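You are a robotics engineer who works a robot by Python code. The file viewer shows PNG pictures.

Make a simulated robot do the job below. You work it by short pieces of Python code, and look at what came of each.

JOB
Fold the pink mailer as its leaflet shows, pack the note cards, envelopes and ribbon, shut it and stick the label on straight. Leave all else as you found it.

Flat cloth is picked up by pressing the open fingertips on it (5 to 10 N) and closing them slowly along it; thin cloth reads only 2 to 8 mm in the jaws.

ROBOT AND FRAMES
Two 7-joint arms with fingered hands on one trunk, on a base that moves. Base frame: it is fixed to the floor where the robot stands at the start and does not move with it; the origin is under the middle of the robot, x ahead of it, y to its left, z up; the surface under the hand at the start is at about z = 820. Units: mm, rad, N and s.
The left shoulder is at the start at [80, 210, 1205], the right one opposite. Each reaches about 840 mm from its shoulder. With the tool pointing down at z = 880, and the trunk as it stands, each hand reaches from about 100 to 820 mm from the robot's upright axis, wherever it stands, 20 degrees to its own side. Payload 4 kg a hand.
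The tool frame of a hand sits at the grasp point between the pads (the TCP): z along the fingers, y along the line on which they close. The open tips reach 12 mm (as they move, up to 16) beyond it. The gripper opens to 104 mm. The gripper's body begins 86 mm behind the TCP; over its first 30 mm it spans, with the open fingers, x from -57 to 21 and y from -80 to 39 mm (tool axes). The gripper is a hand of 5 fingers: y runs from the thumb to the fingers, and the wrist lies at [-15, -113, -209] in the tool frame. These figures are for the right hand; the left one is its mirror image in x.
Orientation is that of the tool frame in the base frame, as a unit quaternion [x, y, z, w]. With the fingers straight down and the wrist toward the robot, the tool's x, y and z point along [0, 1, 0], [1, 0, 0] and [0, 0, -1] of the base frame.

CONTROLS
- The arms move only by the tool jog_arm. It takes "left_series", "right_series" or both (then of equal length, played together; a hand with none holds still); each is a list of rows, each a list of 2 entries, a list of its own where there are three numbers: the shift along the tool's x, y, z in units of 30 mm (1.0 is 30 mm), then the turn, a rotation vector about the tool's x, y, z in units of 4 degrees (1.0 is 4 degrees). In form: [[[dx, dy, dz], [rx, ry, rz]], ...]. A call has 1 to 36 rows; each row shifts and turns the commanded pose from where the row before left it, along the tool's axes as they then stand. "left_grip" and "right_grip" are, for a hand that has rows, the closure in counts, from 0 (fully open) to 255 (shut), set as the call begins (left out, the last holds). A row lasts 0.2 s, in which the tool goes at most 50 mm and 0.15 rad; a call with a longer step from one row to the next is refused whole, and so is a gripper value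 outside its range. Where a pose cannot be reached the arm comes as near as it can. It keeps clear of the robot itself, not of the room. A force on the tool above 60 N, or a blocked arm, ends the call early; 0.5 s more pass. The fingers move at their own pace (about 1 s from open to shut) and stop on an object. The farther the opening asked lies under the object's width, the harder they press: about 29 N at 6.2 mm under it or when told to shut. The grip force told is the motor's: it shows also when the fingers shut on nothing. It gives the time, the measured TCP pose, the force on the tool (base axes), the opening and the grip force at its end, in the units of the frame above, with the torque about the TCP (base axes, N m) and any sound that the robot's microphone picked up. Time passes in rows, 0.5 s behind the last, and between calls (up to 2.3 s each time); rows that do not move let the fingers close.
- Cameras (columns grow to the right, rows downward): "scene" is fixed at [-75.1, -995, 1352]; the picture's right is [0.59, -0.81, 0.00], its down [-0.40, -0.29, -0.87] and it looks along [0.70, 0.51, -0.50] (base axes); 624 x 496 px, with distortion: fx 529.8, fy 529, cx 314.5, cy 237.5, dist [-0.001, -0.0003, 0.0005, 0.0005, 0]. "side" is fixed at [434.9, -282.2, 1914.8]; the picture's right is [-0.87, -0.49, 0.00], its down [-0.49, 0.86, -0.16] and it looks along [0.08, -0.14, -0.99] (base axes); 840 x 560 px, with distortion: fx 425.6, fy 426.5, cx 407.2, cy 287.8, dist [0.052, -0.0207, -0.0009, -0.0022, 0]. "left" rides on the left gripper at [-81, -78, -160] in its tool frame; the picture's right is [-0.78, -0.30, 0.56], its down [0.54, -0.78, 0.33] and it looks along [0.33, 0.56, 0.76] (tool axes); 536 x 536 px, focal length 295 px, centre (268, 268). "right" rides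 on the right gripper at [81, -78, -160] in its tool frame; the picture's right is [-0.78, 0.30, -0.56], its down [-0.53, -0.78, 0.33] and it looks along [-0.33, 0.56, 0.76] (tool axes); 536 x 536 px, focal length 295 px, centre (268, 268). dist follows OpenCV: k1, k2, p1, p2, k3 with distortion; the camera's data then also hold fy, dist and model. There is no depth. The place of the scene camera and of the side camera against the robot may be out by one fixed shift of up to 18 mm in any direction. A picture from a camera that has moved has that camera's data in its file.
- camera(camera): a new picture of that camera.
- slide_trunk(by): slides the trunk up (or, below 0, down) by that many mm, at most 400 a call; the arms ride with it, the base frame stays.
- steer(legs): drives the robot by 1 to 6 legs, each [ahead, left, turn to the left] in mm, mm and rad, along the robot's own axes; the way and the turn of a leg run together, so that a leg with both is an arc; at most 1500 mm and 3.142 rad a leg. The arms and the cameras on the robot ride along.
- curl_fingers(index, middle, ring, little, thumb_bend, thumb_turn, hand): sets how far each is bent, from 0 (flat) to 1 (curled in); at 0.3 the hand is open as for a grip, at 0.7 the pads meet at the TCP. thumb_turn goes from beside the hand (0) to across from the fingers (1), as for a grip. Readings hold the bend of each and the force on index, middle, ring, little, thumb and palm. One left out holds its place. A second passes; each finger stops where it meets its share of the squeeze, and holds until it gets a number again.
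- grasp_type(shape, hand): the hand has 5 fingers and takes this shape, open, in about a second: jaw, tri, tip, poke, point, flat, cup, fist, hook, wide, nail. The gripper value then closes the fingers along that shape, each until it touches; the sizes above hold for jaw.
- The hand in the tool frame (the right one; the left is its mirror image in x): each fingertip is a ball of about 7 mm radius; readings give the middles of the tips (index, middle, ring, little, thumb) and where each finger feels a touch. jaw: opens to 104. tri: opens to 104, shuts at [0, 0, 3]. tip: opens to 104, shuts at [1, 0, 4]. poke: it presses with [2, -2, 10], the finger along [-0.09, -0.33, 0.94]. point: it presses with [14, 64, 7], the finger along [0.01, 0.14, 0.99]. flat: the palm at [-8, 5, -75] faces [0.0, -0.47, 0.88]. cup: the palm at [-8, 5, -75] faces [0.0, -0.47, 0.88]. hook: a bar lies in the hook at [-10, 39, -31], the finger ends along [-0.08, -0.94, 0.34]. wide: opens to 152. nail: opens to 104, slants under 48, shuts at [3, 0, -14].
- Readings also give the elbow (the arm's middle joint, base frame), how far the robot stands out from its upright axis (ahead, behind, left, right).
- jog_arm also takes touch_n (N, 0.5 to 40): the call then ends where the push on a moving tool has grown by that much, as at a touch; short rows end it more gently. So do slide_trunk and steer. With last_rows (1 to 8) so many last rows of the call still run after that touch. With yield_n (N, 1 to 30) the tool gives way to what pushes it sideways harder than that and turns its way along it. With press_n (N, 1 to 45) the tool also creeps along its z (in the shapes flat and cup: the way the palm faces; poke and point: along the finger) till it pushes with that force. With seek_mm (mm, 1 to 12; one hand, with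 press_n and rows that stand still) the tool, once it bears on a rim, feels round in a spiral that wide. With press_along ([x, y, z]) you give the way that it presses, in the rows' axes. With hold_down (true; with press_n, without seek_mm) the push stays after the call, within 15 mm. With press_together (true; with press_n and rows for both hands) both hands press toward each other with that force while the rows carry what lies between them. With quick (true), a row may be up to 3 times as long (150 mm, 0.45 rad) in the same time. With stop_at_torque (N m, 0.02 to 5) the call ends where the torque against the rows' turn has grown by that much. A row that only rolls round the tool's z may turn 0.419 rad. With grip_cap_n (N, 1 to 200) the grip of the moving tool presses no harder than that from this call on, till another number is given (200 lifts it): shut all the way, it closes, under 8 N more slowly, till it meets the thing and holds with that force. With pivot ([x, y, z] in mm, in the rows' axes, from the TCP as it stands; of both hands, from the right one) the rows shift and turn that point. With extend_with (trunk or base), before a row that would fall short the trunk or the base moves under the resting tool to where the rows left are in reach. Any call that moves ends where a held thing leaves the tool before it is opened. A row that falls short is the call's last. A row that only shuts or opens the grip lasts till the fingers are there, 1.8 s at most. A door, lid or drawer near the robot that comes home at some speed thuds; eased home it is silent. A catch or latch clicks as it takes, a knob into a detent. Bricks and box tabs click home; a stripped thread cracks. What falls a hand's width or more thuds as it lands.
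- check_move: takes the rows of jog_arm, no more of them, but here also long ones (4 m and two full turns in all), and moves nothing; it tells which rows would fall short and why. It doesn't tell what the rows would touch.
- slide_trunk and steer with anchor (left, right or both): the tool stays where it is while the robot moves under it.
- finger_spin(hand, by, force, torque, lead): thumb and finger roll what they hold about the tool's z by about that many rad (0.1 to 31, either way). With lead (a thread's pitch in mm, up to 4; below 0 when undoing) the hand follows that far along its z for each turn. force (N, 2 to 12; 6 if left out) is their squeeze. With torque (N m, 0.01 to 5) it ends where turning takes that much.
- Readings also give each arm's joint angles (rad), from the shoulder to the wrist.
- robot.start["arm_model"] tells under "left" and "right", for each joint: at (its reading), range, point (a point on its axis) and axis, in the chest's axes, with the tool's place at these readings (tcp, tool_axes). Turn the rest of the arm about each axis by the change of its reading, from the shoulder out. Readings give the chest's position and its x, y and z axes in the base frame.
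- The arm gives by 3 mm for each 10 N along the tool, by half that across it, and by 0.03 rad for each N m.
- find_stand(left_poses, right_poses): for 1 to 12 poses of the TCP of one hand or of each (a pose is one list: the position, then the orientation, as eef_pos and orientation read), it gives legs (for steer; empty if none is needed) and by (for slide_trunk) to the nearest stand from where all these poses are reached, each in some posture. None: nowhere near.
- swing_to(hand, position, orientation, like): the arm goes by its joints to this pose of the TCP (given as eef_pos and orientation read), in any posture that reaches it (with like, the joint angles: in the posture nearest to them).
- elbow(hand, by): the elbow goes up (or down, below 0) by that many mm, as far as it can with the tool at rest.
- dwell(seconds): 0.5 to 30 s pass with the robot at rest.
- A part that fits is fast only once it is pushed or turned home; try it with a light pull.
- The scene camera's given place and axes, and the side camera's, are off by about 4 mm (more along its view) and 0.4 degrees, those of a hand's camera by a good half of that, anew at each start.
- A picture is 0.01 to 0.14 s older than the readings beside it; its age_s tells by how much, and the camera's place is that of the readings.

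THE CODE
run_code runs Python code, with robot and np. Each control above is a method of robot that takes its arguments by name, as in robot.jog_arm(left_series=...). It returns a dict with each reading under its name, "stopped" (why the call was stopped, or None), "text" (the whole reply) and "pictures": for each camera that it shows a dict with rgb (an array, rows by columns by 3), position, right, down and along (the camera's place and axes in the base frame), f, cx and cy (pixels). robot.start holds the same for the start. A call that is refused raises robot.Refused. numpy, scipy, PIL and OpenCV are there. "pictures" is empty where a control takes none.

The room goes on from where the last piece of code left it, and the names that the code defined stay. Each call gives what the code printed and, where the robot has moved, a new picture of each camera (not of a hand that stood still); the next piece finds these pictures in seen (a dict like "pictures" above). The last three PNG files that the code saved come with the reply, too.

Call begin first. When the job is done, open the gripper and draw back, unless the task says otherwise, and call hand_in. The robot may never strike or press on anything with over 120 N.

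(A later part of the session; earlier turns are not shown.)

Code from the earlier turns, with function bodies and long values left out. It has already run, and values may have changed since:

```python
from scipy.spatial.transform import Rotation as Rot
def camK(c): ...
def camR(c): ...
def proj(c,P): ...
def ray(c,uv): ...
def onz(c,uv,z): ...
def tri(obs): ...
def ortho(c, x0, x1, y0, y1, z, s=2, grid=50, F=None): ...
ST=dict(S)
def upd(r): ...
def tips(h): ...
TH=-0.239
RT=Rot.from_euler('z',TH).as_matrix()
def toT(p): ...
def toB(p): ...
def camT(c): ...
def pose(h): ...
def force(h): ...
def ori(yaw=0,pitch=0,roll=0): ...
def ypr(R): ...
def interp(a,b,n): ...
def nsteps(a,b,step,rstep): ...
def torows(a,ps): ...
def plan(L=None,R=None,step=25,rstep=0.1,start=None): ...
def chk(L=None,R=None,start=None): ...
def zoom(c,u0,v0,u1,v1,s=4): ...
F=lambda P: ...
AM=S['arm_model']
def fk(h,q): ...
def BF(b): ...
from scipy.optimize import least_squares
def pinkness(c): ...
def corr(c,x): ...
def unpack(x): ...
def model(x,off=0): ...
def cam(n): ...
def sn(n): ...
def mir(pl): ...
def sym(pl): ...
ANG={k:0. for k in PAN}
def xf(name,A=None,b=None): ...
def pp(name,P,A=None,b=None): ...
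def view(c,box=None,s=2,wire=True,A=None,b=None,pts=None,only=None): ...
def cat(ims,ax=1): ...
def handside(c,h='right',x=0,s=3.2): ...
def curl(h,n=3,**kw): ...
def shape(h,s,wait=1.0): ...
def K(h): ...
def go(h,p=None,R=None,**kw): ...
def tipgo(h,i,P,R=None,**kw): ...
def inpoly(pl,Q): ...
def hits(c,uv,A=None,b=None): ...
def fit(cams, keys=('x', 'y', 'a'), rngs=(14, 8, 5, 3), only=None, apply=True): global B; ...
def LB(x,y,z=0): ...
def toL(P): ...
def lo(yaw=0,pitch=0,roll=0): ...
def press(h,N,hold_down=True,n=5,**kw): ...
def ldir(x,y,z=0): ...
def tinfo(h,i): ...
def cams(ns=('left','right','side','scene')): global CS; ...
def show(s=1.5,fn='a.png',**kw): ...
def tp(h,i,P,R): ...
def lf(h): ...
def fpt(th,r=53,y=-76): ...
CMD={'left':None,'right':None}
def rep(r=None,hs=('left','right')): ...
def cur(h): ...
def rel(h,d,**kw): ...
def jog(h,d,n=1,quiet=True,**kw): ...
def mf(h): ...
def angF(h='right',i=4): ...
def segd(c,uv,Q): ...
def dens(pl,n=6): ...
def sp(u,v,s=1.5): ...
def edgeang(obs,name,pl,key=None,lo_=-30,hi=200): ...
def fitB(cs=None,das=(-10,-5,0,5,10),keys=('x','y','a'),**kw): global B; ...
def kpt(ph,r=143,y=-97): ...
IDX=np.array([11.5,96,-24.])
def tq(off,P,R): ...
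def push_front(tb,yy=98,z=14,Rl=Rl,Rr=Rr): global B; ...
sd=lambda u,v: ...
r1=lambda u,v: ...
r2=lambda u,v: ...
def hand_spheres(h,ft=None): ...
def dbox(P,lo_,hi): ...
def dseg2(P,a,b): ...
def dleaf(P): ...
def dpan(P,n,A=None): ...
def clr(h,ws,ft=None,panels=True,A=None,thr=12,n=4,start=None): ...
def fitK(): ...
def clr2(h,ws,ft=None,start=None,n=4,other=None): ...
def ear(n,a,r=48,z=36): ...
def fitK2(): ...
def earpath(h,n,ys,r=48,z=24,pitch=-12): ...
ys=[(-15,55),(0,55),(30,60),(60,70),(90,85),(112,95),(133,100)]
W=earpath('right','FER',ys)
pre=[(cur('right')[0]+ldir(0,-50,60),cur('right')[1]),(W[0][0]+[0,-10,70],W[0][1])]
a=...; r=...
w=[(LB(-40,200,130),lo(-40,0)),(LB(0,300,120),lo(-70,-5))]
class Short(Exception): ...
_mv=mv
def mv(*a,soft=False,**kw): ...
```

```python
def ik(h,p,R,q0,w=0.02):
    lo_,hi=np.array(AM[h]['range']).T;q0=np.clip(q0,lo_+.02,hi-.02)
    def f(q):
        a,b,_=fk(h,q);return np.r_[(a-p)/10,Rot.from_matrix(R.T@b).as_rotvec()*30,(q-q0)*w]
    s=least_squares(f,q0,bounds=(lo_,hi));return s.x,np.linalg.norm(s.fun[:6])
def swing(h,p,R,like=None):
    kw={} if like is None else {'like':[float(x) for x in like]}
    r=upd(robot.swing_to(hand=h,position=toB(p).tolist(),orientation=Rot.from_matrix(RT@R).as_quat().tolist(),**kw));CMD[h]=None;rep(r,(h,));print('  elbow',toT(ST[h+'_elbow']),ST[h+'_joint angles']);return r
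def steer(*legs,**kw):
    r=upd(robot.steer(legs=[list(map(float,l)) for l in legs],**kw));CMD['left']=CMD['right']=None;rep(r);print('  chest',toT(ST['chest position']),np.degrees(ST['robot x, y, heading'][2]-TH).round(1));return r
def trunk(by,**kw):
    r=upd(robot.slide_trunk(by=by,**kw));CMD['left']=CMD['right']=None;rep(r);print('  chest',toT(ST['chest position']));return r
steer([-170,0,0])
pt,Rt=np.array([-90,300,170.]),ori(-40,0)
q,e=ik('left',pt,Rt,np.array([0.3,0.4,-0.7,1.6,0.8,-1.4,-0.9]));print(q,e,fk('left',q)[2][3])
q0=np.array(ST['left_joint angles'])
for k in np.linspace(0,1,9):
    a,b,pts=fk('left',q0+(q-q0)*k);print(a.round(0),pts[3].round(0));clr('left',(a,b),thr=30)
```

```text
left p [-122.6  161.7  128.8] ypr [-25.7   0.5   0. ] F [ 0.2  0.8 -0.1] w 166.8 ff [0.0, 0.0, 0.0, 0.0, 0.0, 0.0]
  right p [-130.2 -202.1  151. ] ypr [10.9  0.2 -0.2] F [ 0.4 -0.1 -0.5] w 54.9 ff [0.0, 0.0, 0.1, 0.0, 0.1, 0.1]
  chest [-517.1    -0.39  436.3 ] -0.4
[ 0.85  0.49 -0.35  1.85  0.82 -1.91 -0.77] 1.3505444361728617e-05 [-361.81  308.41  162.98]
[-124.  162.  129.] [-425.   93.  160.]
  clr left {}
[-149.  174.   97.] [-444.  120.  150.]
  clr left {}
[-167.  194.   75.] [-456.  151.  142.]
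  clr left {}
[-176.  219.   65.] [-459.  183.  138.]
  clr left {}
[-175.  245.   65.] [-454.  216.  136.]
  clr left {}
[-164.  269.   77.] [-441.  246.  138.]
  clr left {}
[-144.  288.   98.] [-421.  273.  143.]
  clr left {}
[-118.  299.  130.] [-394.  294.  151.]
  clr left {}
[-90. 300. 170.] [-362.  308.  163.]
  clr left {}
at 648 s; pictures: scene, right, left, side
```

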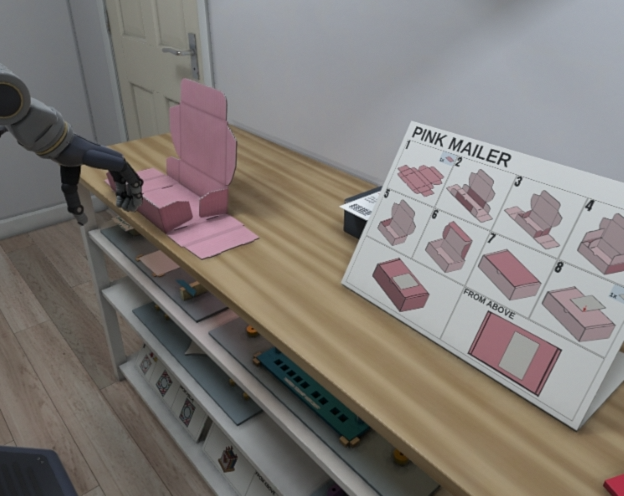

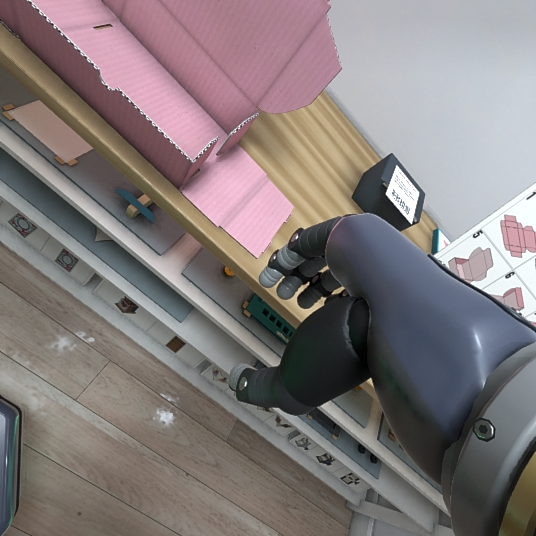

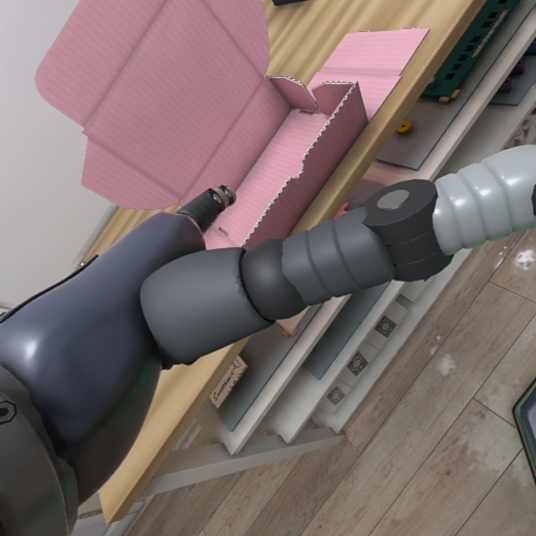

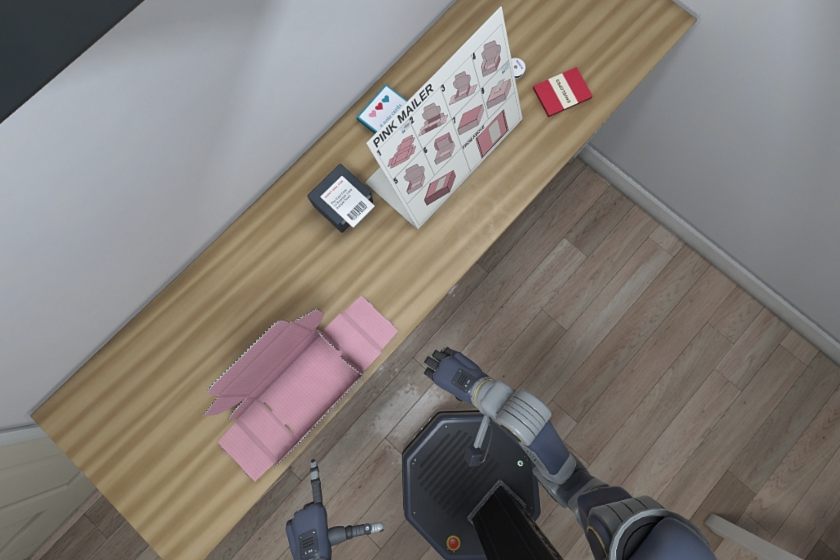

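```python
pt,Rt=np.array([-90,300,150.]),ori(-45,5)
q,e=ik('left',pt,Rt,np.array([1.2,0.8,-1.2,1.7,1.2,-1.3,-1.0]));print(q,e,fk('left',q)[2][3])
swing('left',pt,Rt,q)
print(ST['right_joint angles'],toT(ST['right_elbow']))
steer([135,37,0.005])
```

```text
[ 1.47  0.73 -1.16  1.8   1.26 -1.48 -0.74] 8.520873391042965e-06 [-437.22  404.    206.54]
  left p [-89.8 300.3 149.3] ypr [-44.8   5.   -0.3] F [-0.7 -0.2  0.3] w 166.8 ff [0.0, 0.1, 0.1, 0.0, 0.0, 0.0]
  elbow [-431.93  391.41  198.2 ] [1.452, 0.684, -1.112, 1.81, 1.229, -1.525, -0.747]
[0.581, 0.086, -0.463, 2.278, 0.216, -1.719, -0.201] [-437.15 -222.06  137.1 ]
  left p [ 47.8 342.2 149. ] ypr [-44.4   4.9  -0.3] F [ 0.1 -0.4 -0.1] w 166.9 ff [0.0, 0.1, 0.0, 0.0, 0.1, 0.0]
  right p [  13.4 -160.7  150.5] ypr [11.3 -0.2 -0.2] F [ 0.4 -0.8  0.3] w 54.9 ff [0.0, 0.0, 0.0, 0.1, 0.1, 0.1]
  chest [-372.04   39.18  436.1 ] 0.2
at 653 s; pictures: scene, right, left, side
```

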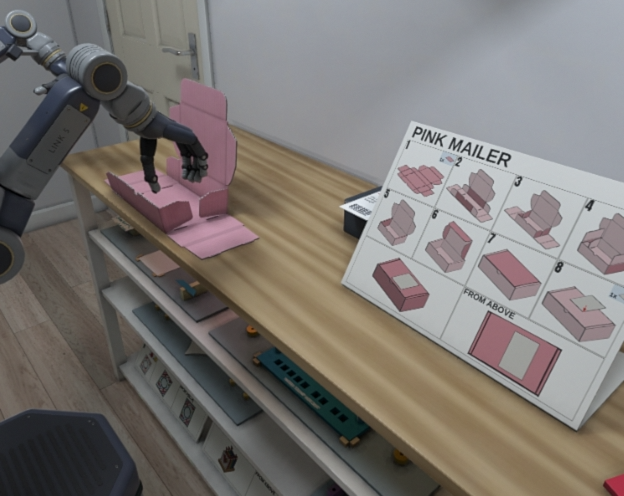

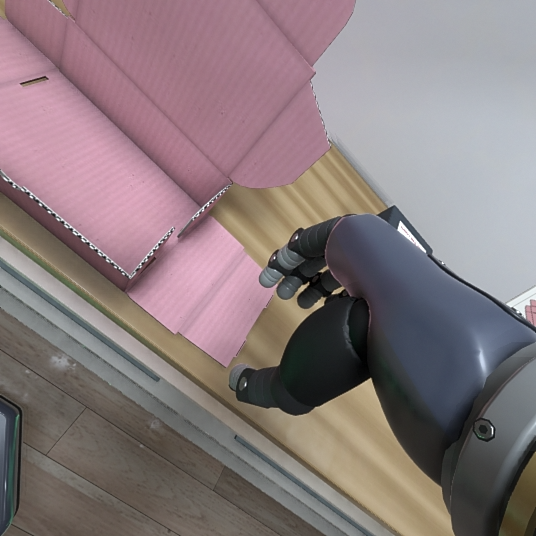

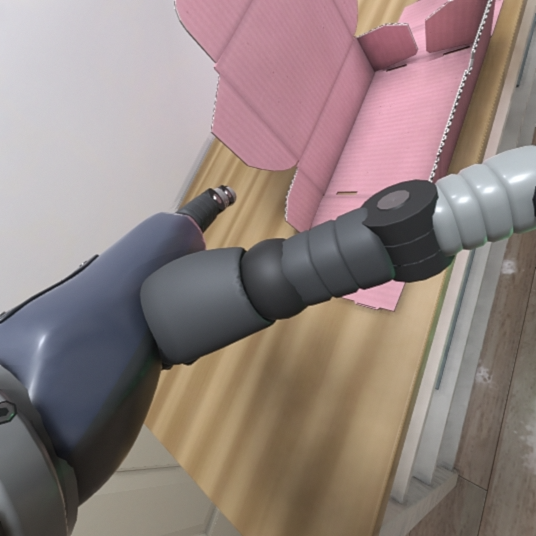

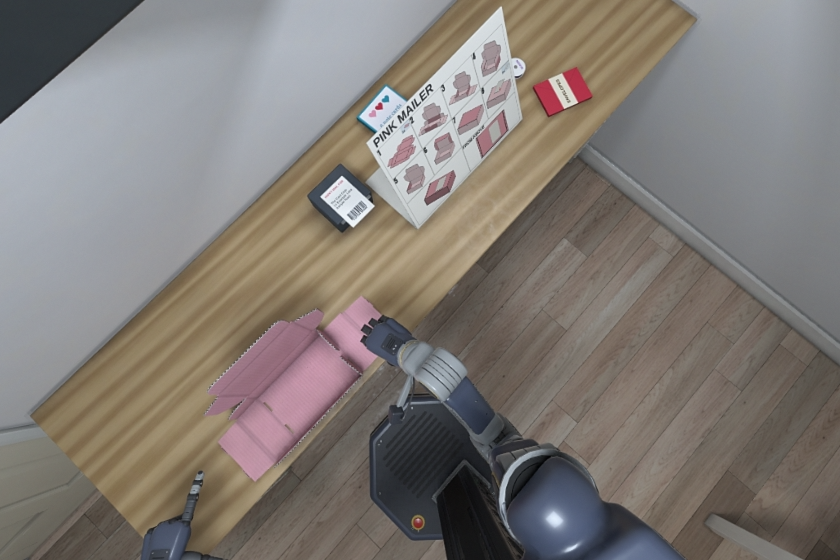

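```python
ANG.update(F=81,FER=96)
fit(cams(),only=['SR','IR','SL','IL']);fitK2()
def elbow(h,by):
    r=upd(robot.elbow(hand=h,by=by));print('  elbow',h,toT(ST[h+'_elbow']).round(0),ST[h+'_joint angles'])
elbow('right',70)
def straddle(h,y,yaw=0,N=16,xf_=-26):
    go(h,LB(xf_-35,y,105),lo(yaw,1),quiet=True,hold=2,**{h+'_grip':118})
    go(h,LB(xf_-35,y,22),lo(yaw,1),step=10,touch_n=4,quiet=True)
    jog(h,[0,0,-15],10,touch_n=4);press(h,N,quiet=True);print(toL(tips(h)).round(0).tolist(),force(h))
straddle('right',10)
ysK=[(-12,-96),(10,-96),(30,-94),(60,-88),(90,-80),(112,-74),(132,-68)]
W=earpath('left','KEL',ysK,r=47,z=22)
for (a,y),w in zip(ysK,W): print(a);clr('left',w,A={'KEL':max(a,0)});clr2('left',w)
pre=[(W[0][0]+ldir(0,55,70),W[0][1]),(W[0][0]+ldir(0,55,0),W[0][1])]
clr('left',pre+W[:1],start=pose('left'));chk(L=pre+W)
```

```text
fit {'x': 93.0, 'y': 36.6, 'a': -0.0} med 0.55 {'IL': 95, 'SR': 65, 'IR': 98, 'SL': 15}
fit {'K': 82.4, 'lid': 1.1} med 0.52 {'lid': 7, 'WL': 62, 'KEL': 36, 'K': 2, 'T': 86}
  elbow right [-298. -359.  200.] [1.449, 0.665, -1.602, 2.278, 0.531, -1.492, 0.37]
  right p [31.1 47.4 13.9] ypr [0.  1.2 0.2] F [-0.3  0.8  0.6] w 55.6 ff [0.0, 1.3, 0.0, 0.0, 0.0, 0.1]
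  STOPPED: stopped in row 9 (right hand): the force on the tool changed by as much as was asked; the 
[[-26.0, 19.0, 10.0], [-26.0, 1.0, 10.0], [-26.0, -16.0, 13.0], [-24.0, -30.0, 27.0], [-97.0, 12.0, 8.0]] [-1.22 -0.5  15.5 ]
-12
  clr left {'KEL': (5.4, 'f0', 0)}
  hands (159.8, 'f0', 'f0', 0)
10
  clr left {'KEL': (-2.8, 'f0', 0)}
  hands (151.9, 'f0', 'f0', 0)
30
  clr left {'KEL': (-1.7, 'f0', 0)}
  hands (140.9, 'f0', 'f0', 0)
60
  clr left {'KEL': (-0.4, 'f0', 0)}
  hands (118.9, 'f0', 'f0', 0)
90
  clr left {'KEL': (-0.0, 'f0', 0)}
  hands (94.1, 'f0', 'f0', 0)
112
  clr left {'KEL': (0.2, 'f0', 0)}
  hands (78.0, 'f0', 'f0', 0)
132
  clr left {'KEL': (0.4, 'f0', 0), 'WL': (9.1, 'palm', 0)}
  hands (66.7, 'cam', 'cam', 0)
  clr left {'KEL': (5.4, 'f0', 2)}
every row is in reach
left fingertips at the last pose, as now bent (base frame): [[659.0, -36.0, 848.0], [668.0, 60.0, 901.0], [682.0, 62.0, 908.0], [693.0, 63.0, 912.0], [547.0, 73.0, 941.0]]
at 666 s; pictures: scene, right, left, side
```

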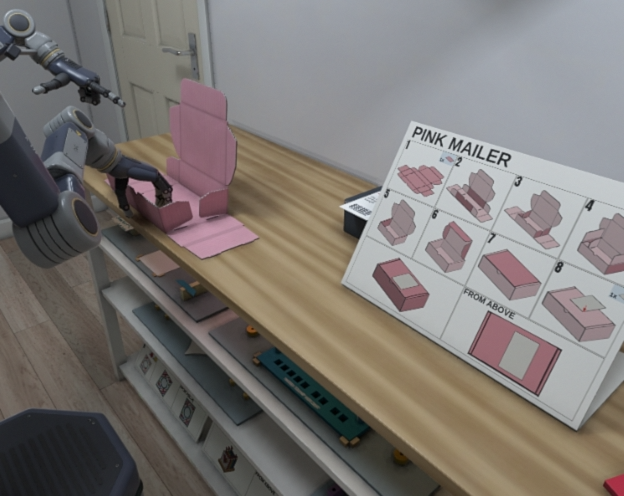

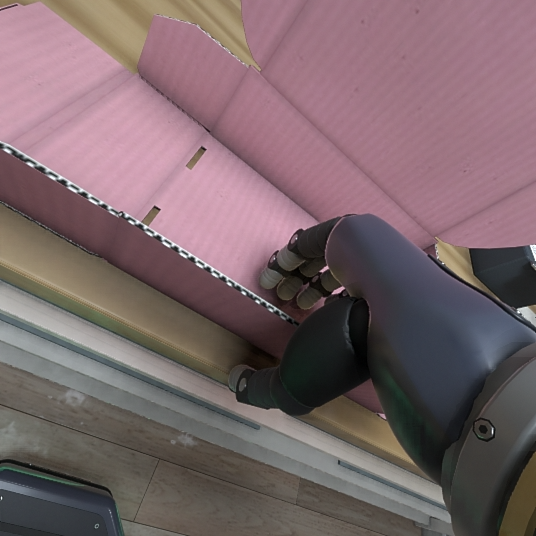

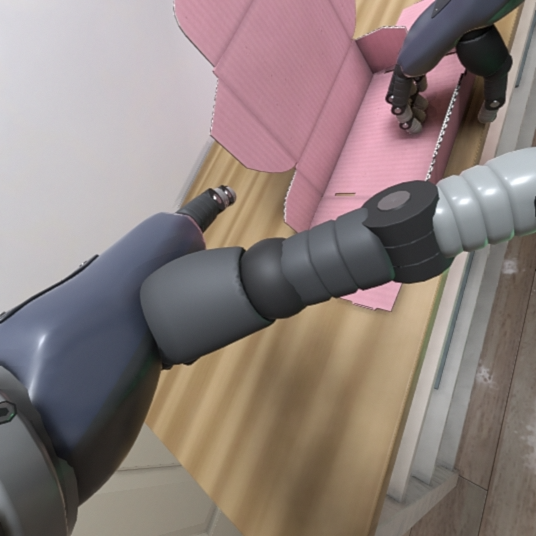

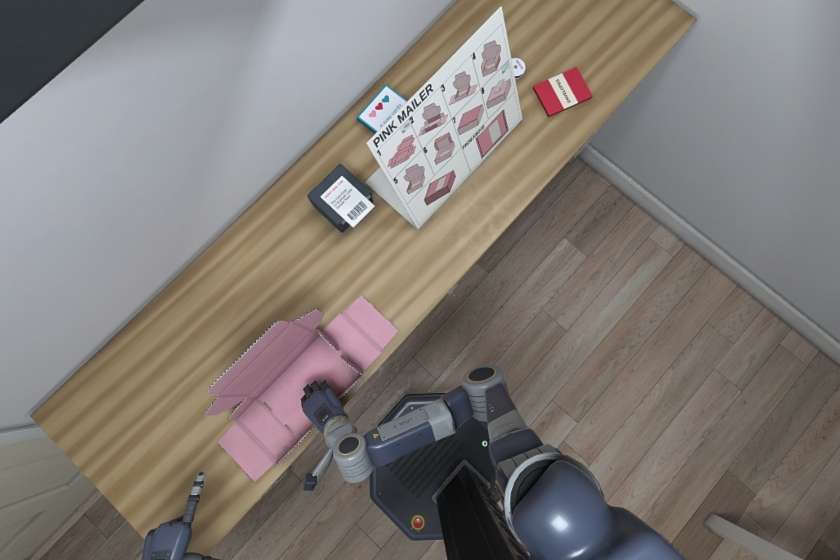

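```python
def doear(h,n,ys,pre,back,r=47,z=22):
    W=earpath(h,n,ys,r=r,z=z)
    mv(**{K(h):pre+W[:1]},step=12,quiet=True)
    for (a,y),w in list(zip(ys,W))[1:]:
        mv(**{K(h):w},step=3.5,hold=2,quiet=True);print(a,mf(h),toL(tips(h)[0]).round(0))
        if np.linalg.norm(mf(h))>3.5: raise Exception('force')
    ANG[n]=a;cams(('left','right'));show(fn='b.png')
    mv(**{K(h):earpath(h,n,back,r=r,z=z)},step=4,hold=2,quiet=True)
    ANG[n]=93
doear('left','KEL',ysK,pre,[(110,-76),(85,-80),(62,-84)])
cams();show()
```

```text
10 [0.6 0.1 0.1] [ 74. 158.  24.]
30 [1.  0.1 0.2] [ 59. 158.  24.]
60 [ 0.6  0.6 -0.1] [ 39. 140.  28.]
90 [-0.3  0.8 -0. ] [ 32. 120.  30.]
112 [-0.8  0.3  0.2] [ 32. 104.  29.]
132 [-0.6  1.   0.1] [34. 85. 28.]
at 691 s; pictures: scene, left, side, b.png, a.png
```

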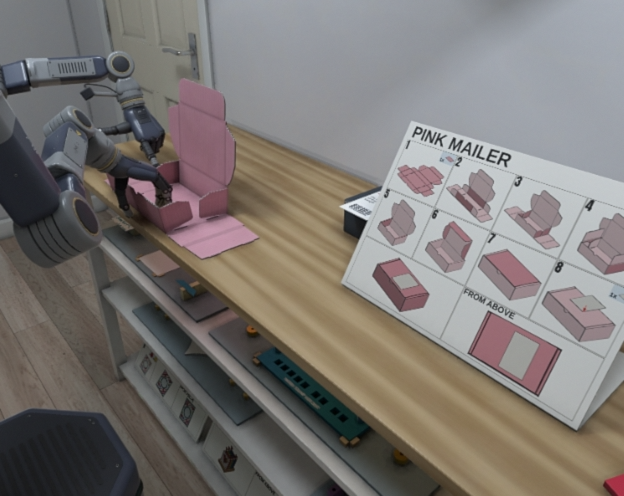

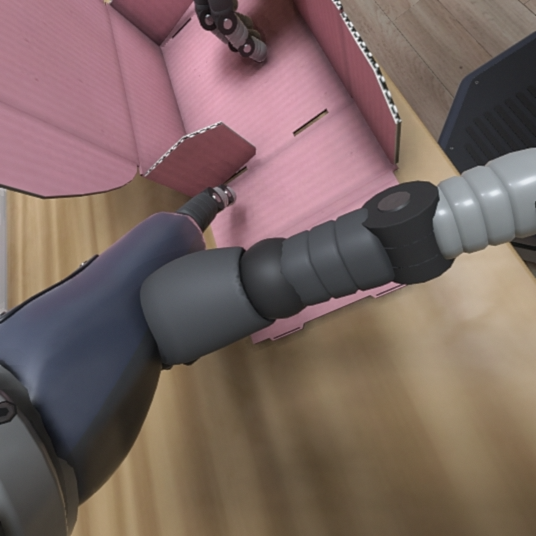

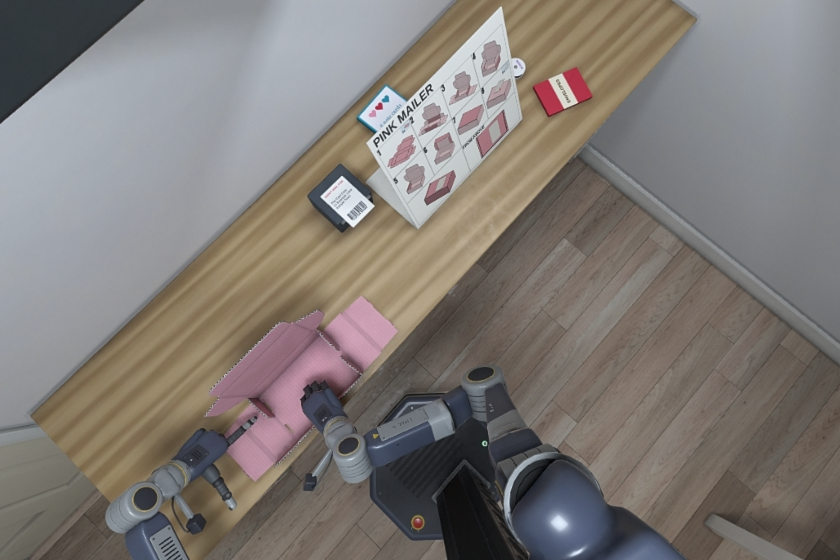

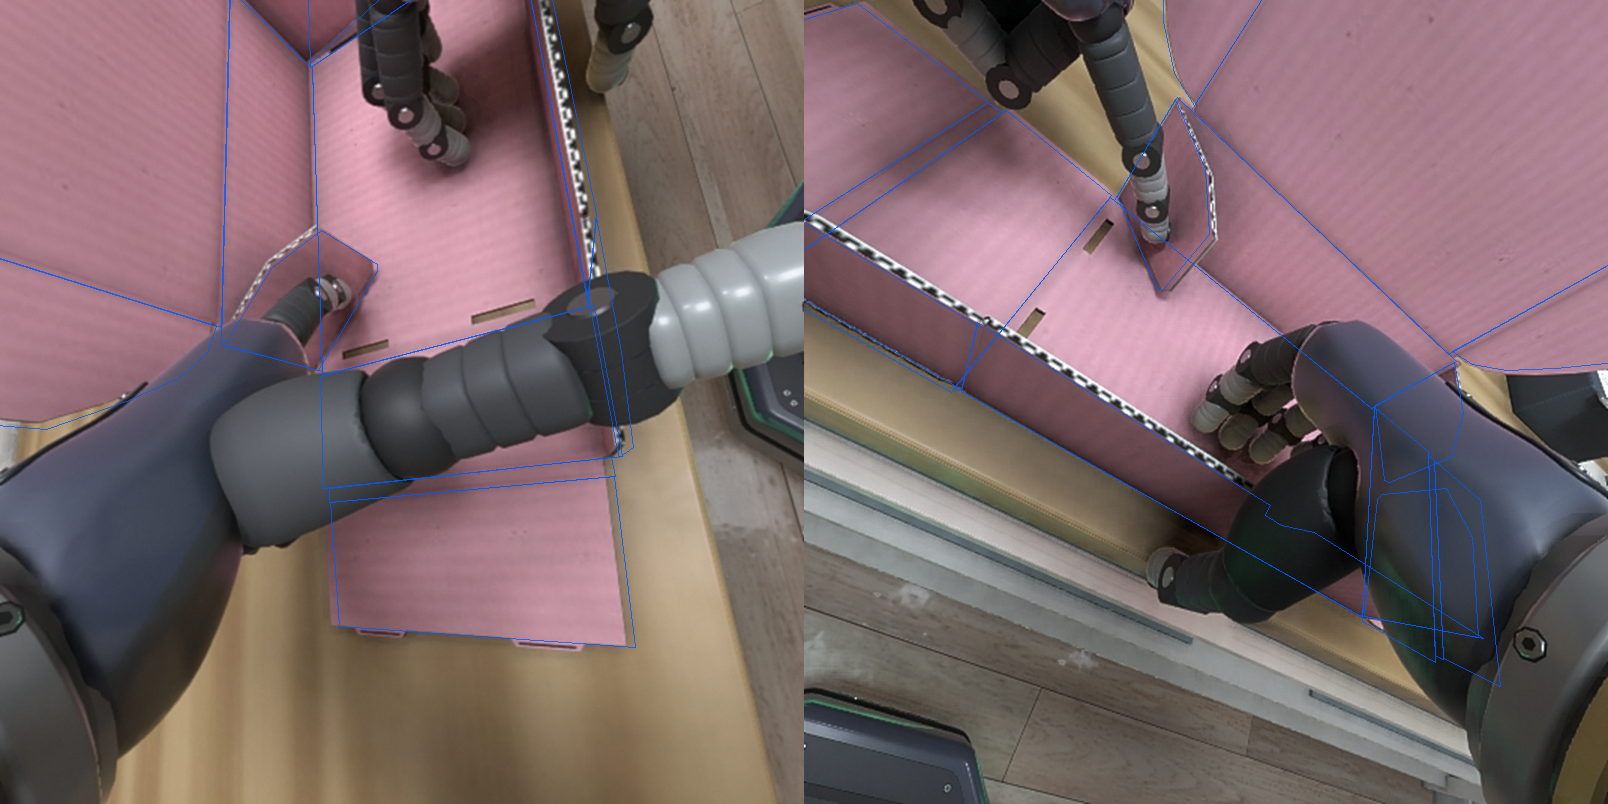

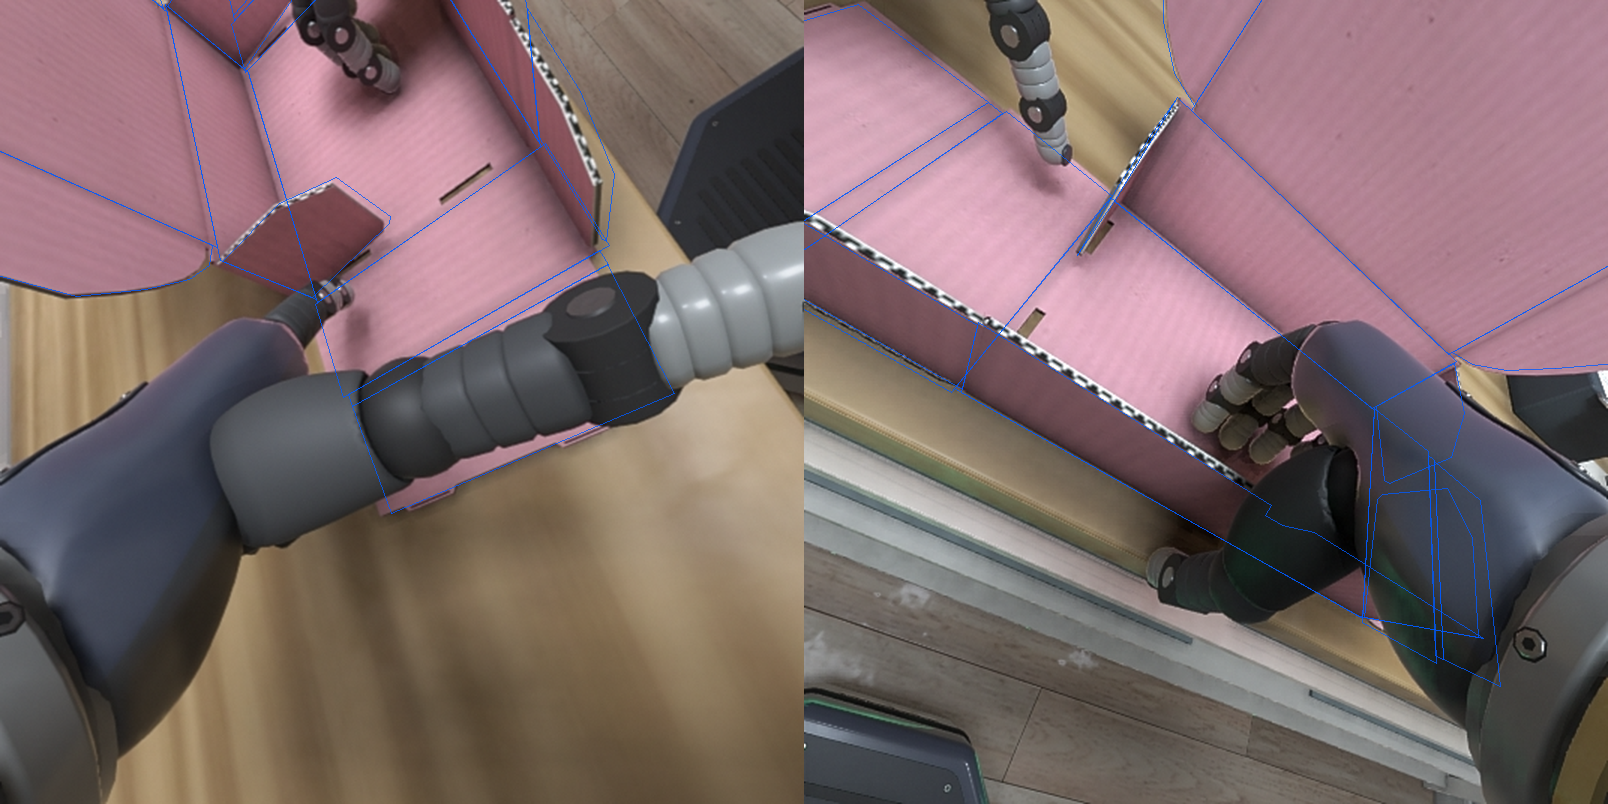

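```python
ANG['KEL']=92
ysF=[(-18,-55),(0,-55),(30,-60),(60,-70),(90,-85),(112,-95),(132,-100)]
W=earpath('left','FEL',ysF,r=47,z=24)
pre=[(cur('left')[0]+ldir(0,50,60),cur('left')[1]),(W[0][0]+[0,10,70],W[0][1])]
clr('left',pre+W[:1],start=pose('left'));clr2('left',pre+W,start=pose('left'));r=chk(L=pre+W)
assert 'every row' in r['text']
doear('left','FEL',ysF,pre,[(110,-95),(85,-85),(62,-85)],z=24)
cams();show()
```

```text
clr left {'FEL': (9.3, 'f0', 2)}
  hands (54.4, 'f0', 'f0', 8)
every row is in reach
left fingertips at the last pose, as now bent (base frame): [[593.0, -19.0, 850.0], [650.0, 58.0, 904.0], [664.0, 53.0, 911.0], [674.0, 48.0, 915.0], [555.0, 134.0, 943.0]]
0 [-0.1 -0.2  0.1] [-86. 155.  24.]
30 [-1.4 -0.1 -0.1] [-58. 151.  29.]
60 [-0.7  1.2 -0.2] [-41. 140.  30.]
90 [-0.   0.6 -0.1] [-31. 116.  35.]
112 [ 0.7  0.5 -0. ] [-31.  97.  34.]
132 [0.6 0.9 0.2] [-35.  83.  30.]
at 718 s; pictures: scene, left, side, b.png, a.png
```

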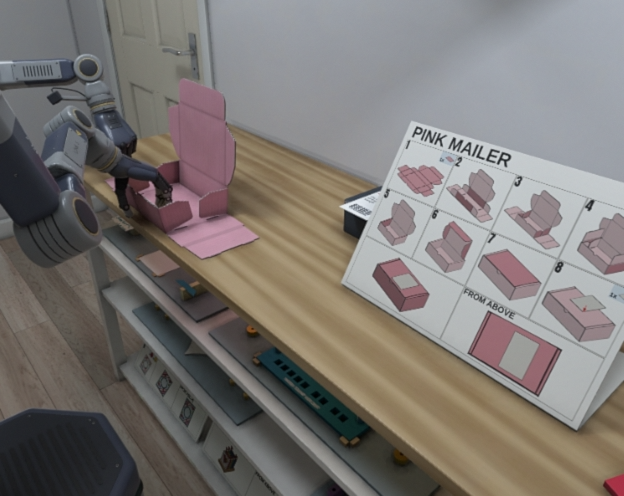

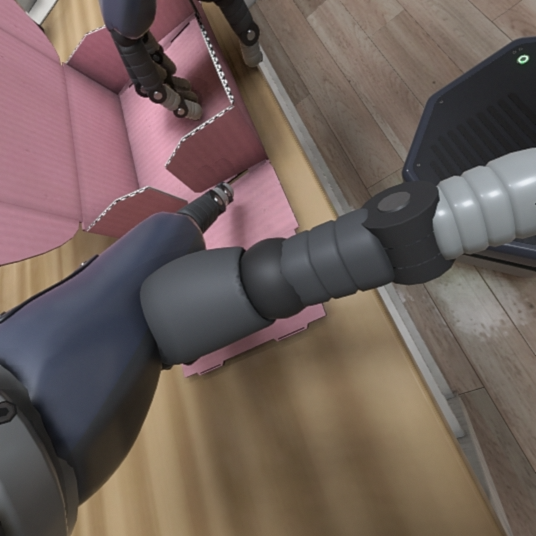

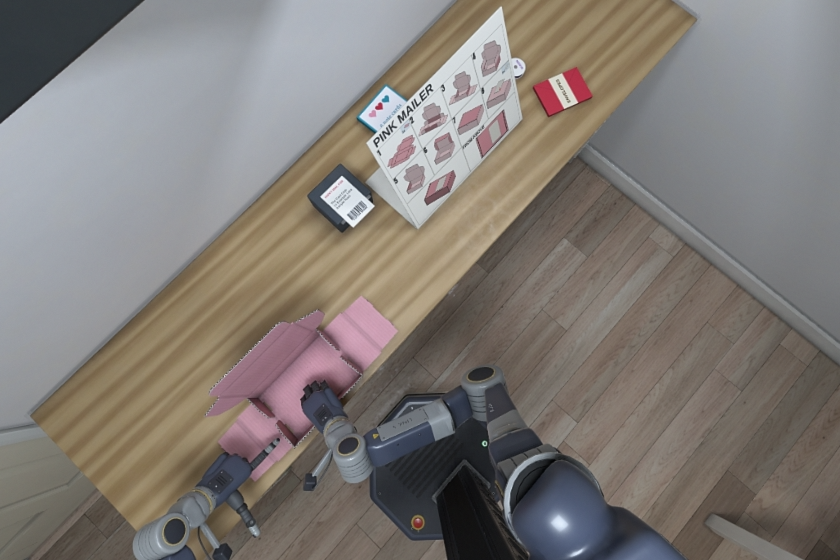

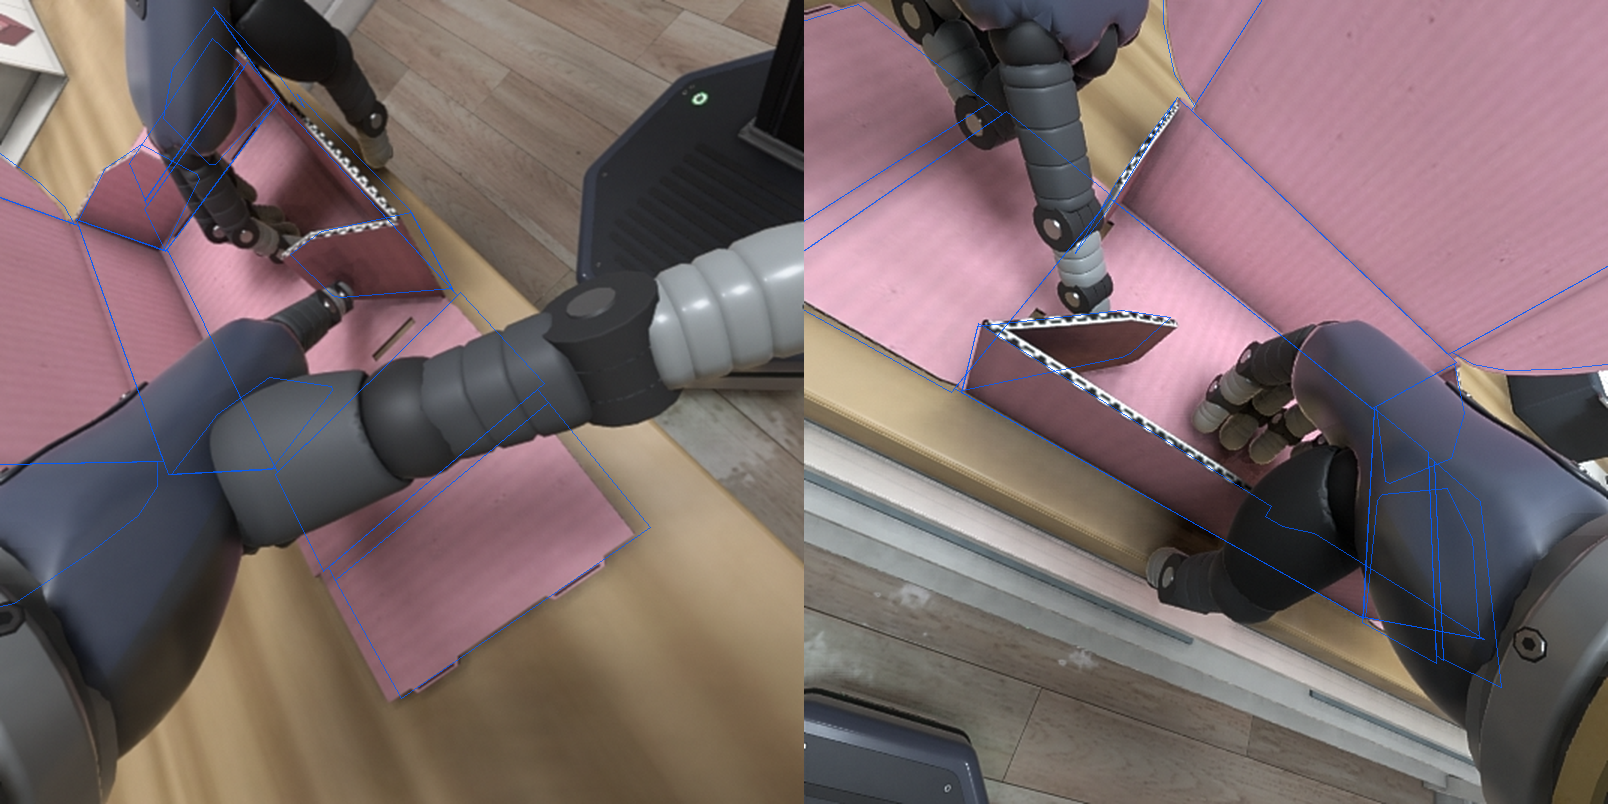

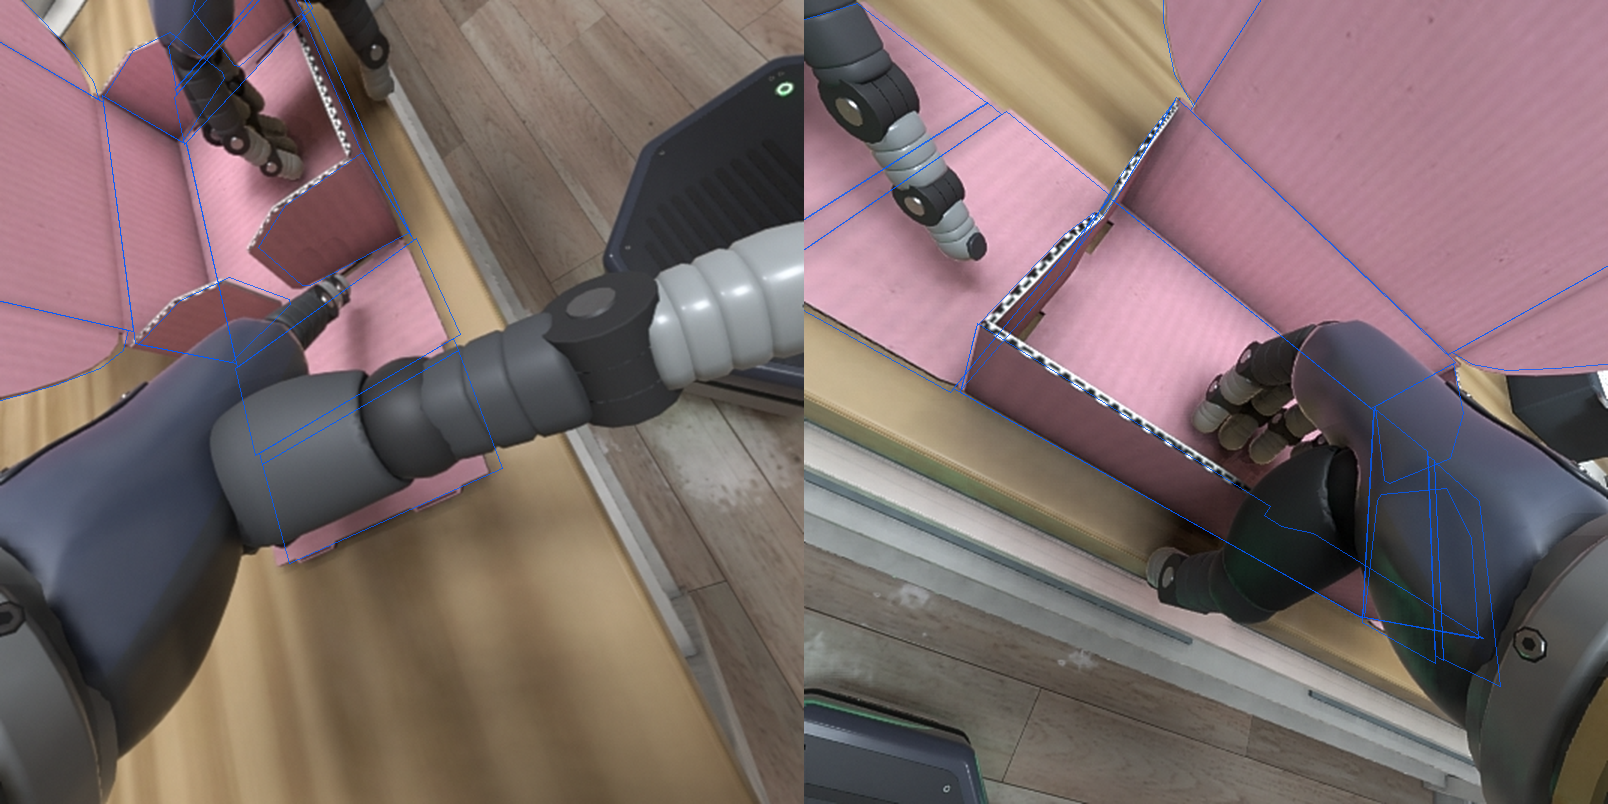

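```python
ANG['FEL']=94
IDXL=IDX*[-1,1,1]
Rl=lo(-90,0)
mv(L=[(cur('left')[0]+ldir(0,60,30),None),tq(IDXL,LB(-45,280,30),Rl)],quiet=True)
CMD['right']=None
go('right',pose('right')[0]+[0,0,8],step=3,quiet=True)
rel('right',[0,0,95],step=10,quiet=True)
shape('right','tip');go('right',LB(-79,-26,100),lo(0,0),right_grip=150,hold=4,quiet=True);print(ST['right_fingertips'])
go('right',LB(-79,-26,55),lo(0,0),step=8,touch_n=3)
go('right',hold=8,right_grip=255,grip_cap_n=10);print(toL(tips('right')))
fit(cams(),only=['SR','IR','SL','IL']);show()
```

```text
[[-0.1, 28.4, 4.2], [-8.6, -4.1, -47.0], [-25.2, -6.7, -54.9], [-37.1, -8.2, -63.3], [-1.1, -29.2, 3.2]]
  right p [12.2 10.3 47.8] ypr [ 0.  -1.3  0. ] F [-0.5  0.1 -0.1] w 42.3 ff [0.0, 0.1, 0.0, 0.0, 0.1, 0.1]
  right p [12.7 10.4 47.4] ypr [ 0.  -1.3  0. ] F [-0.1 -0.  -0.4] w 2.9 ff [7.5, 0.1, 0.0, 0.1, 7.5, 0.0]
[[-73.11 -24.88  44.74]
 [-81.71 -35.   105.45]
 [-83.64 -51.6  112.19]
 [-84.41 -62.9  117.11]
 [-86.09 -26.2   45.73]]
fit {'x': 90.4, 'y': 36.8, 'a': -0.4} med 0.64 {'IR': 99, 'IL': 75, 'SR': 52, 'SL': 46}
at 732 s; pictures: scene, right, left, side, a.png
```

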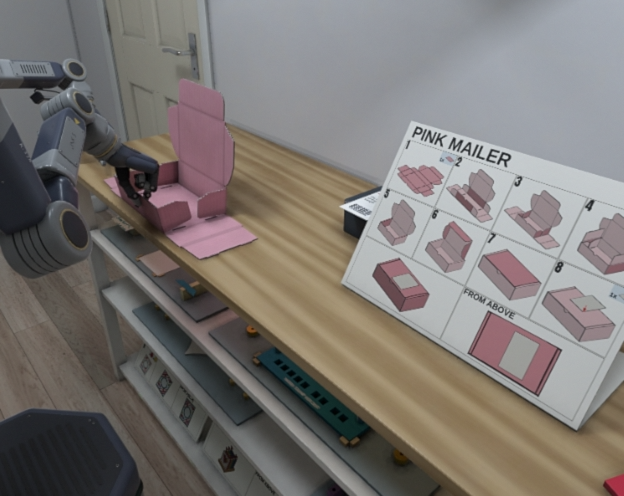

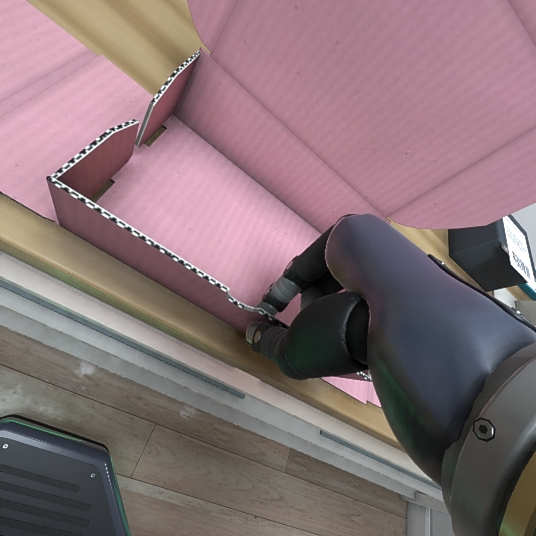

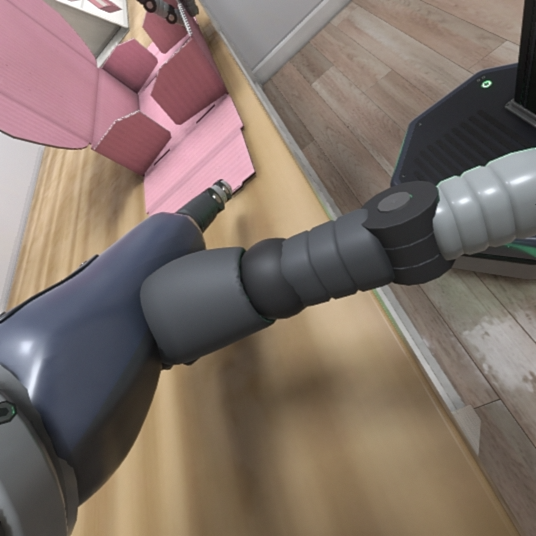

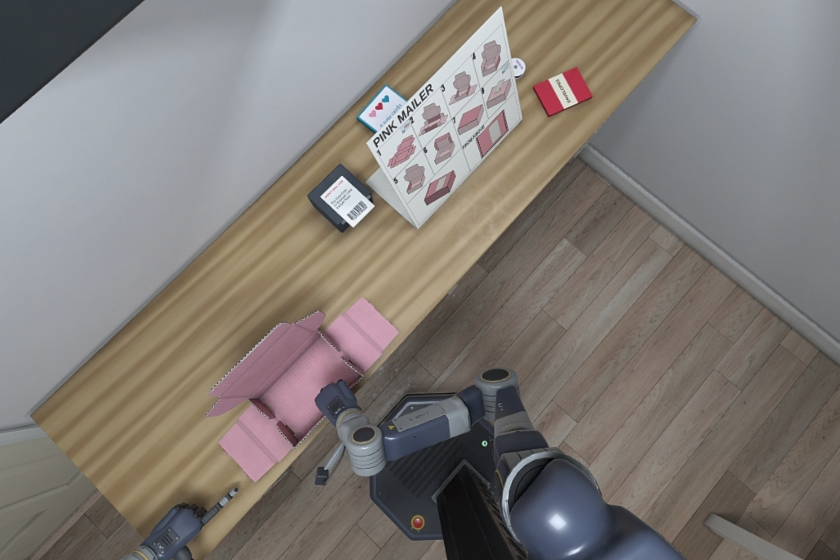

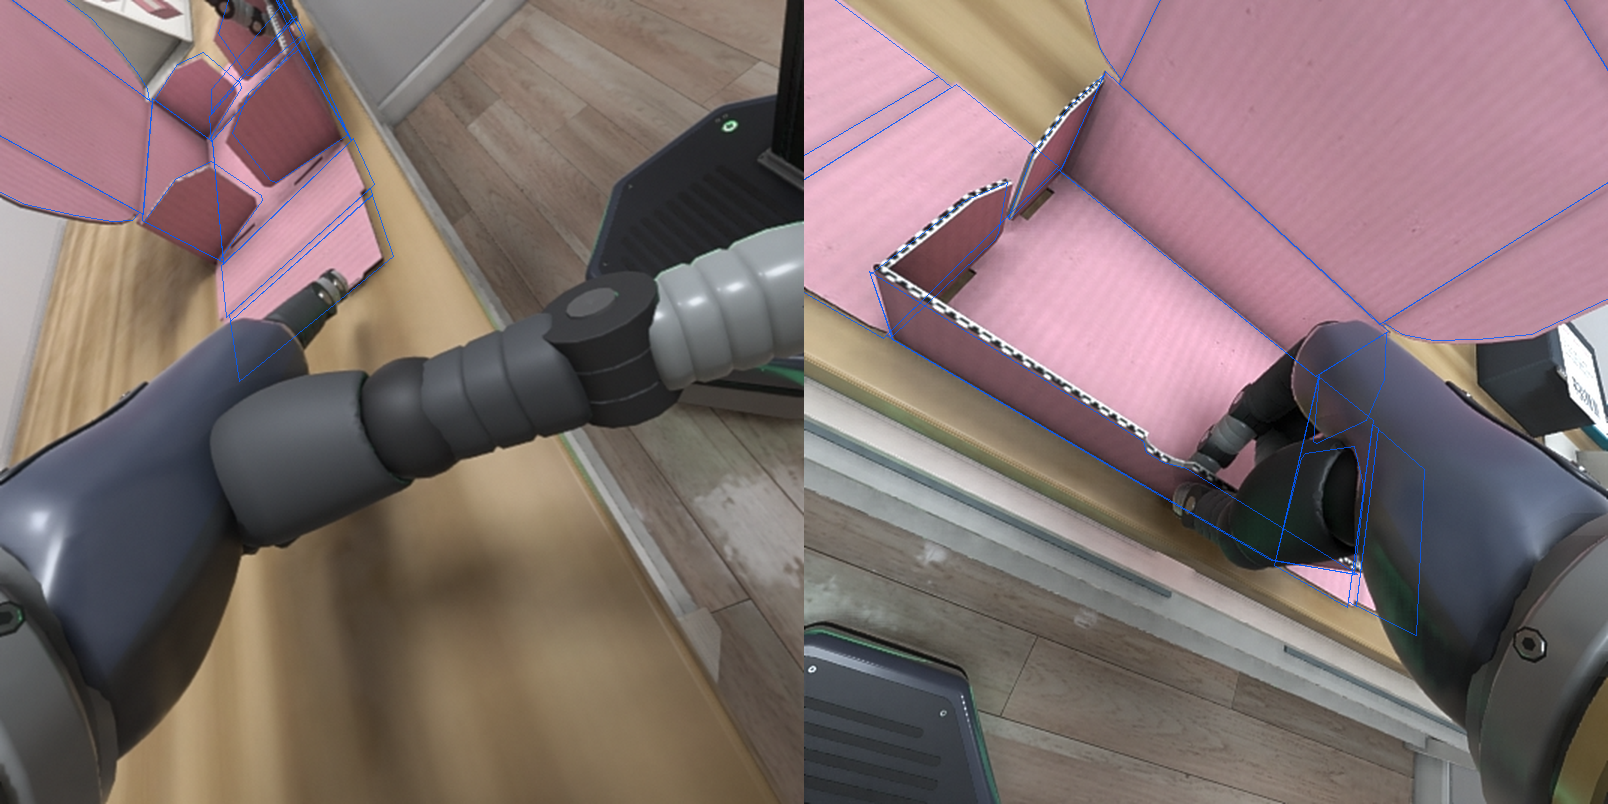

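```python
_mv2=mv
def mv(L=None,R=None,**kw):
    for h,w in(('left',L),('right',R)):
        if w is not None and CMD[h] is not None and np.linalg.norm(force(h))<2.2 and (np.linalg.norm(CMD[h][0]-pose(h)[0])>4 or Rot.from_matrix(CMD[h][1].T@pose(h)[1]).magnitude()>0.018) and not kw.pop('keep',False): CMD[h]=None
    kw.pop('keep',None)
    return _mv2(L,R,**kw)
CMD['right']=None
rel('right',ldir(15,0,35),step=4,hold=2)
Rl=lo(-90,4)
mv(L=tq(IDXL,LB(-42,275,11),Rl),step=8,quiet=True,hold=2);print(toL(tips('left')))
cams();show()
view(CS['scene'],(80,60,300,280),4).save('b.png')
```

```text
right p [29.   9.5 82. ] ypr [ 0.  -1.5 -0. ] F [-0.  -0.2  0.2] w 2.5 ff [8.0, 0.0, 0.1, 0.1, 7.7, 0.1]
[[ -43.47  267.76   14.79]
 [ -22.87  376.45   34.42]
 [  -7.28  379.21   39.31]
 [   4.02  379.41   43.71]
 [-139.48  417.23   64.43]]
at 737 s; pictures: scene, right, left, side, a.png, b.png
```

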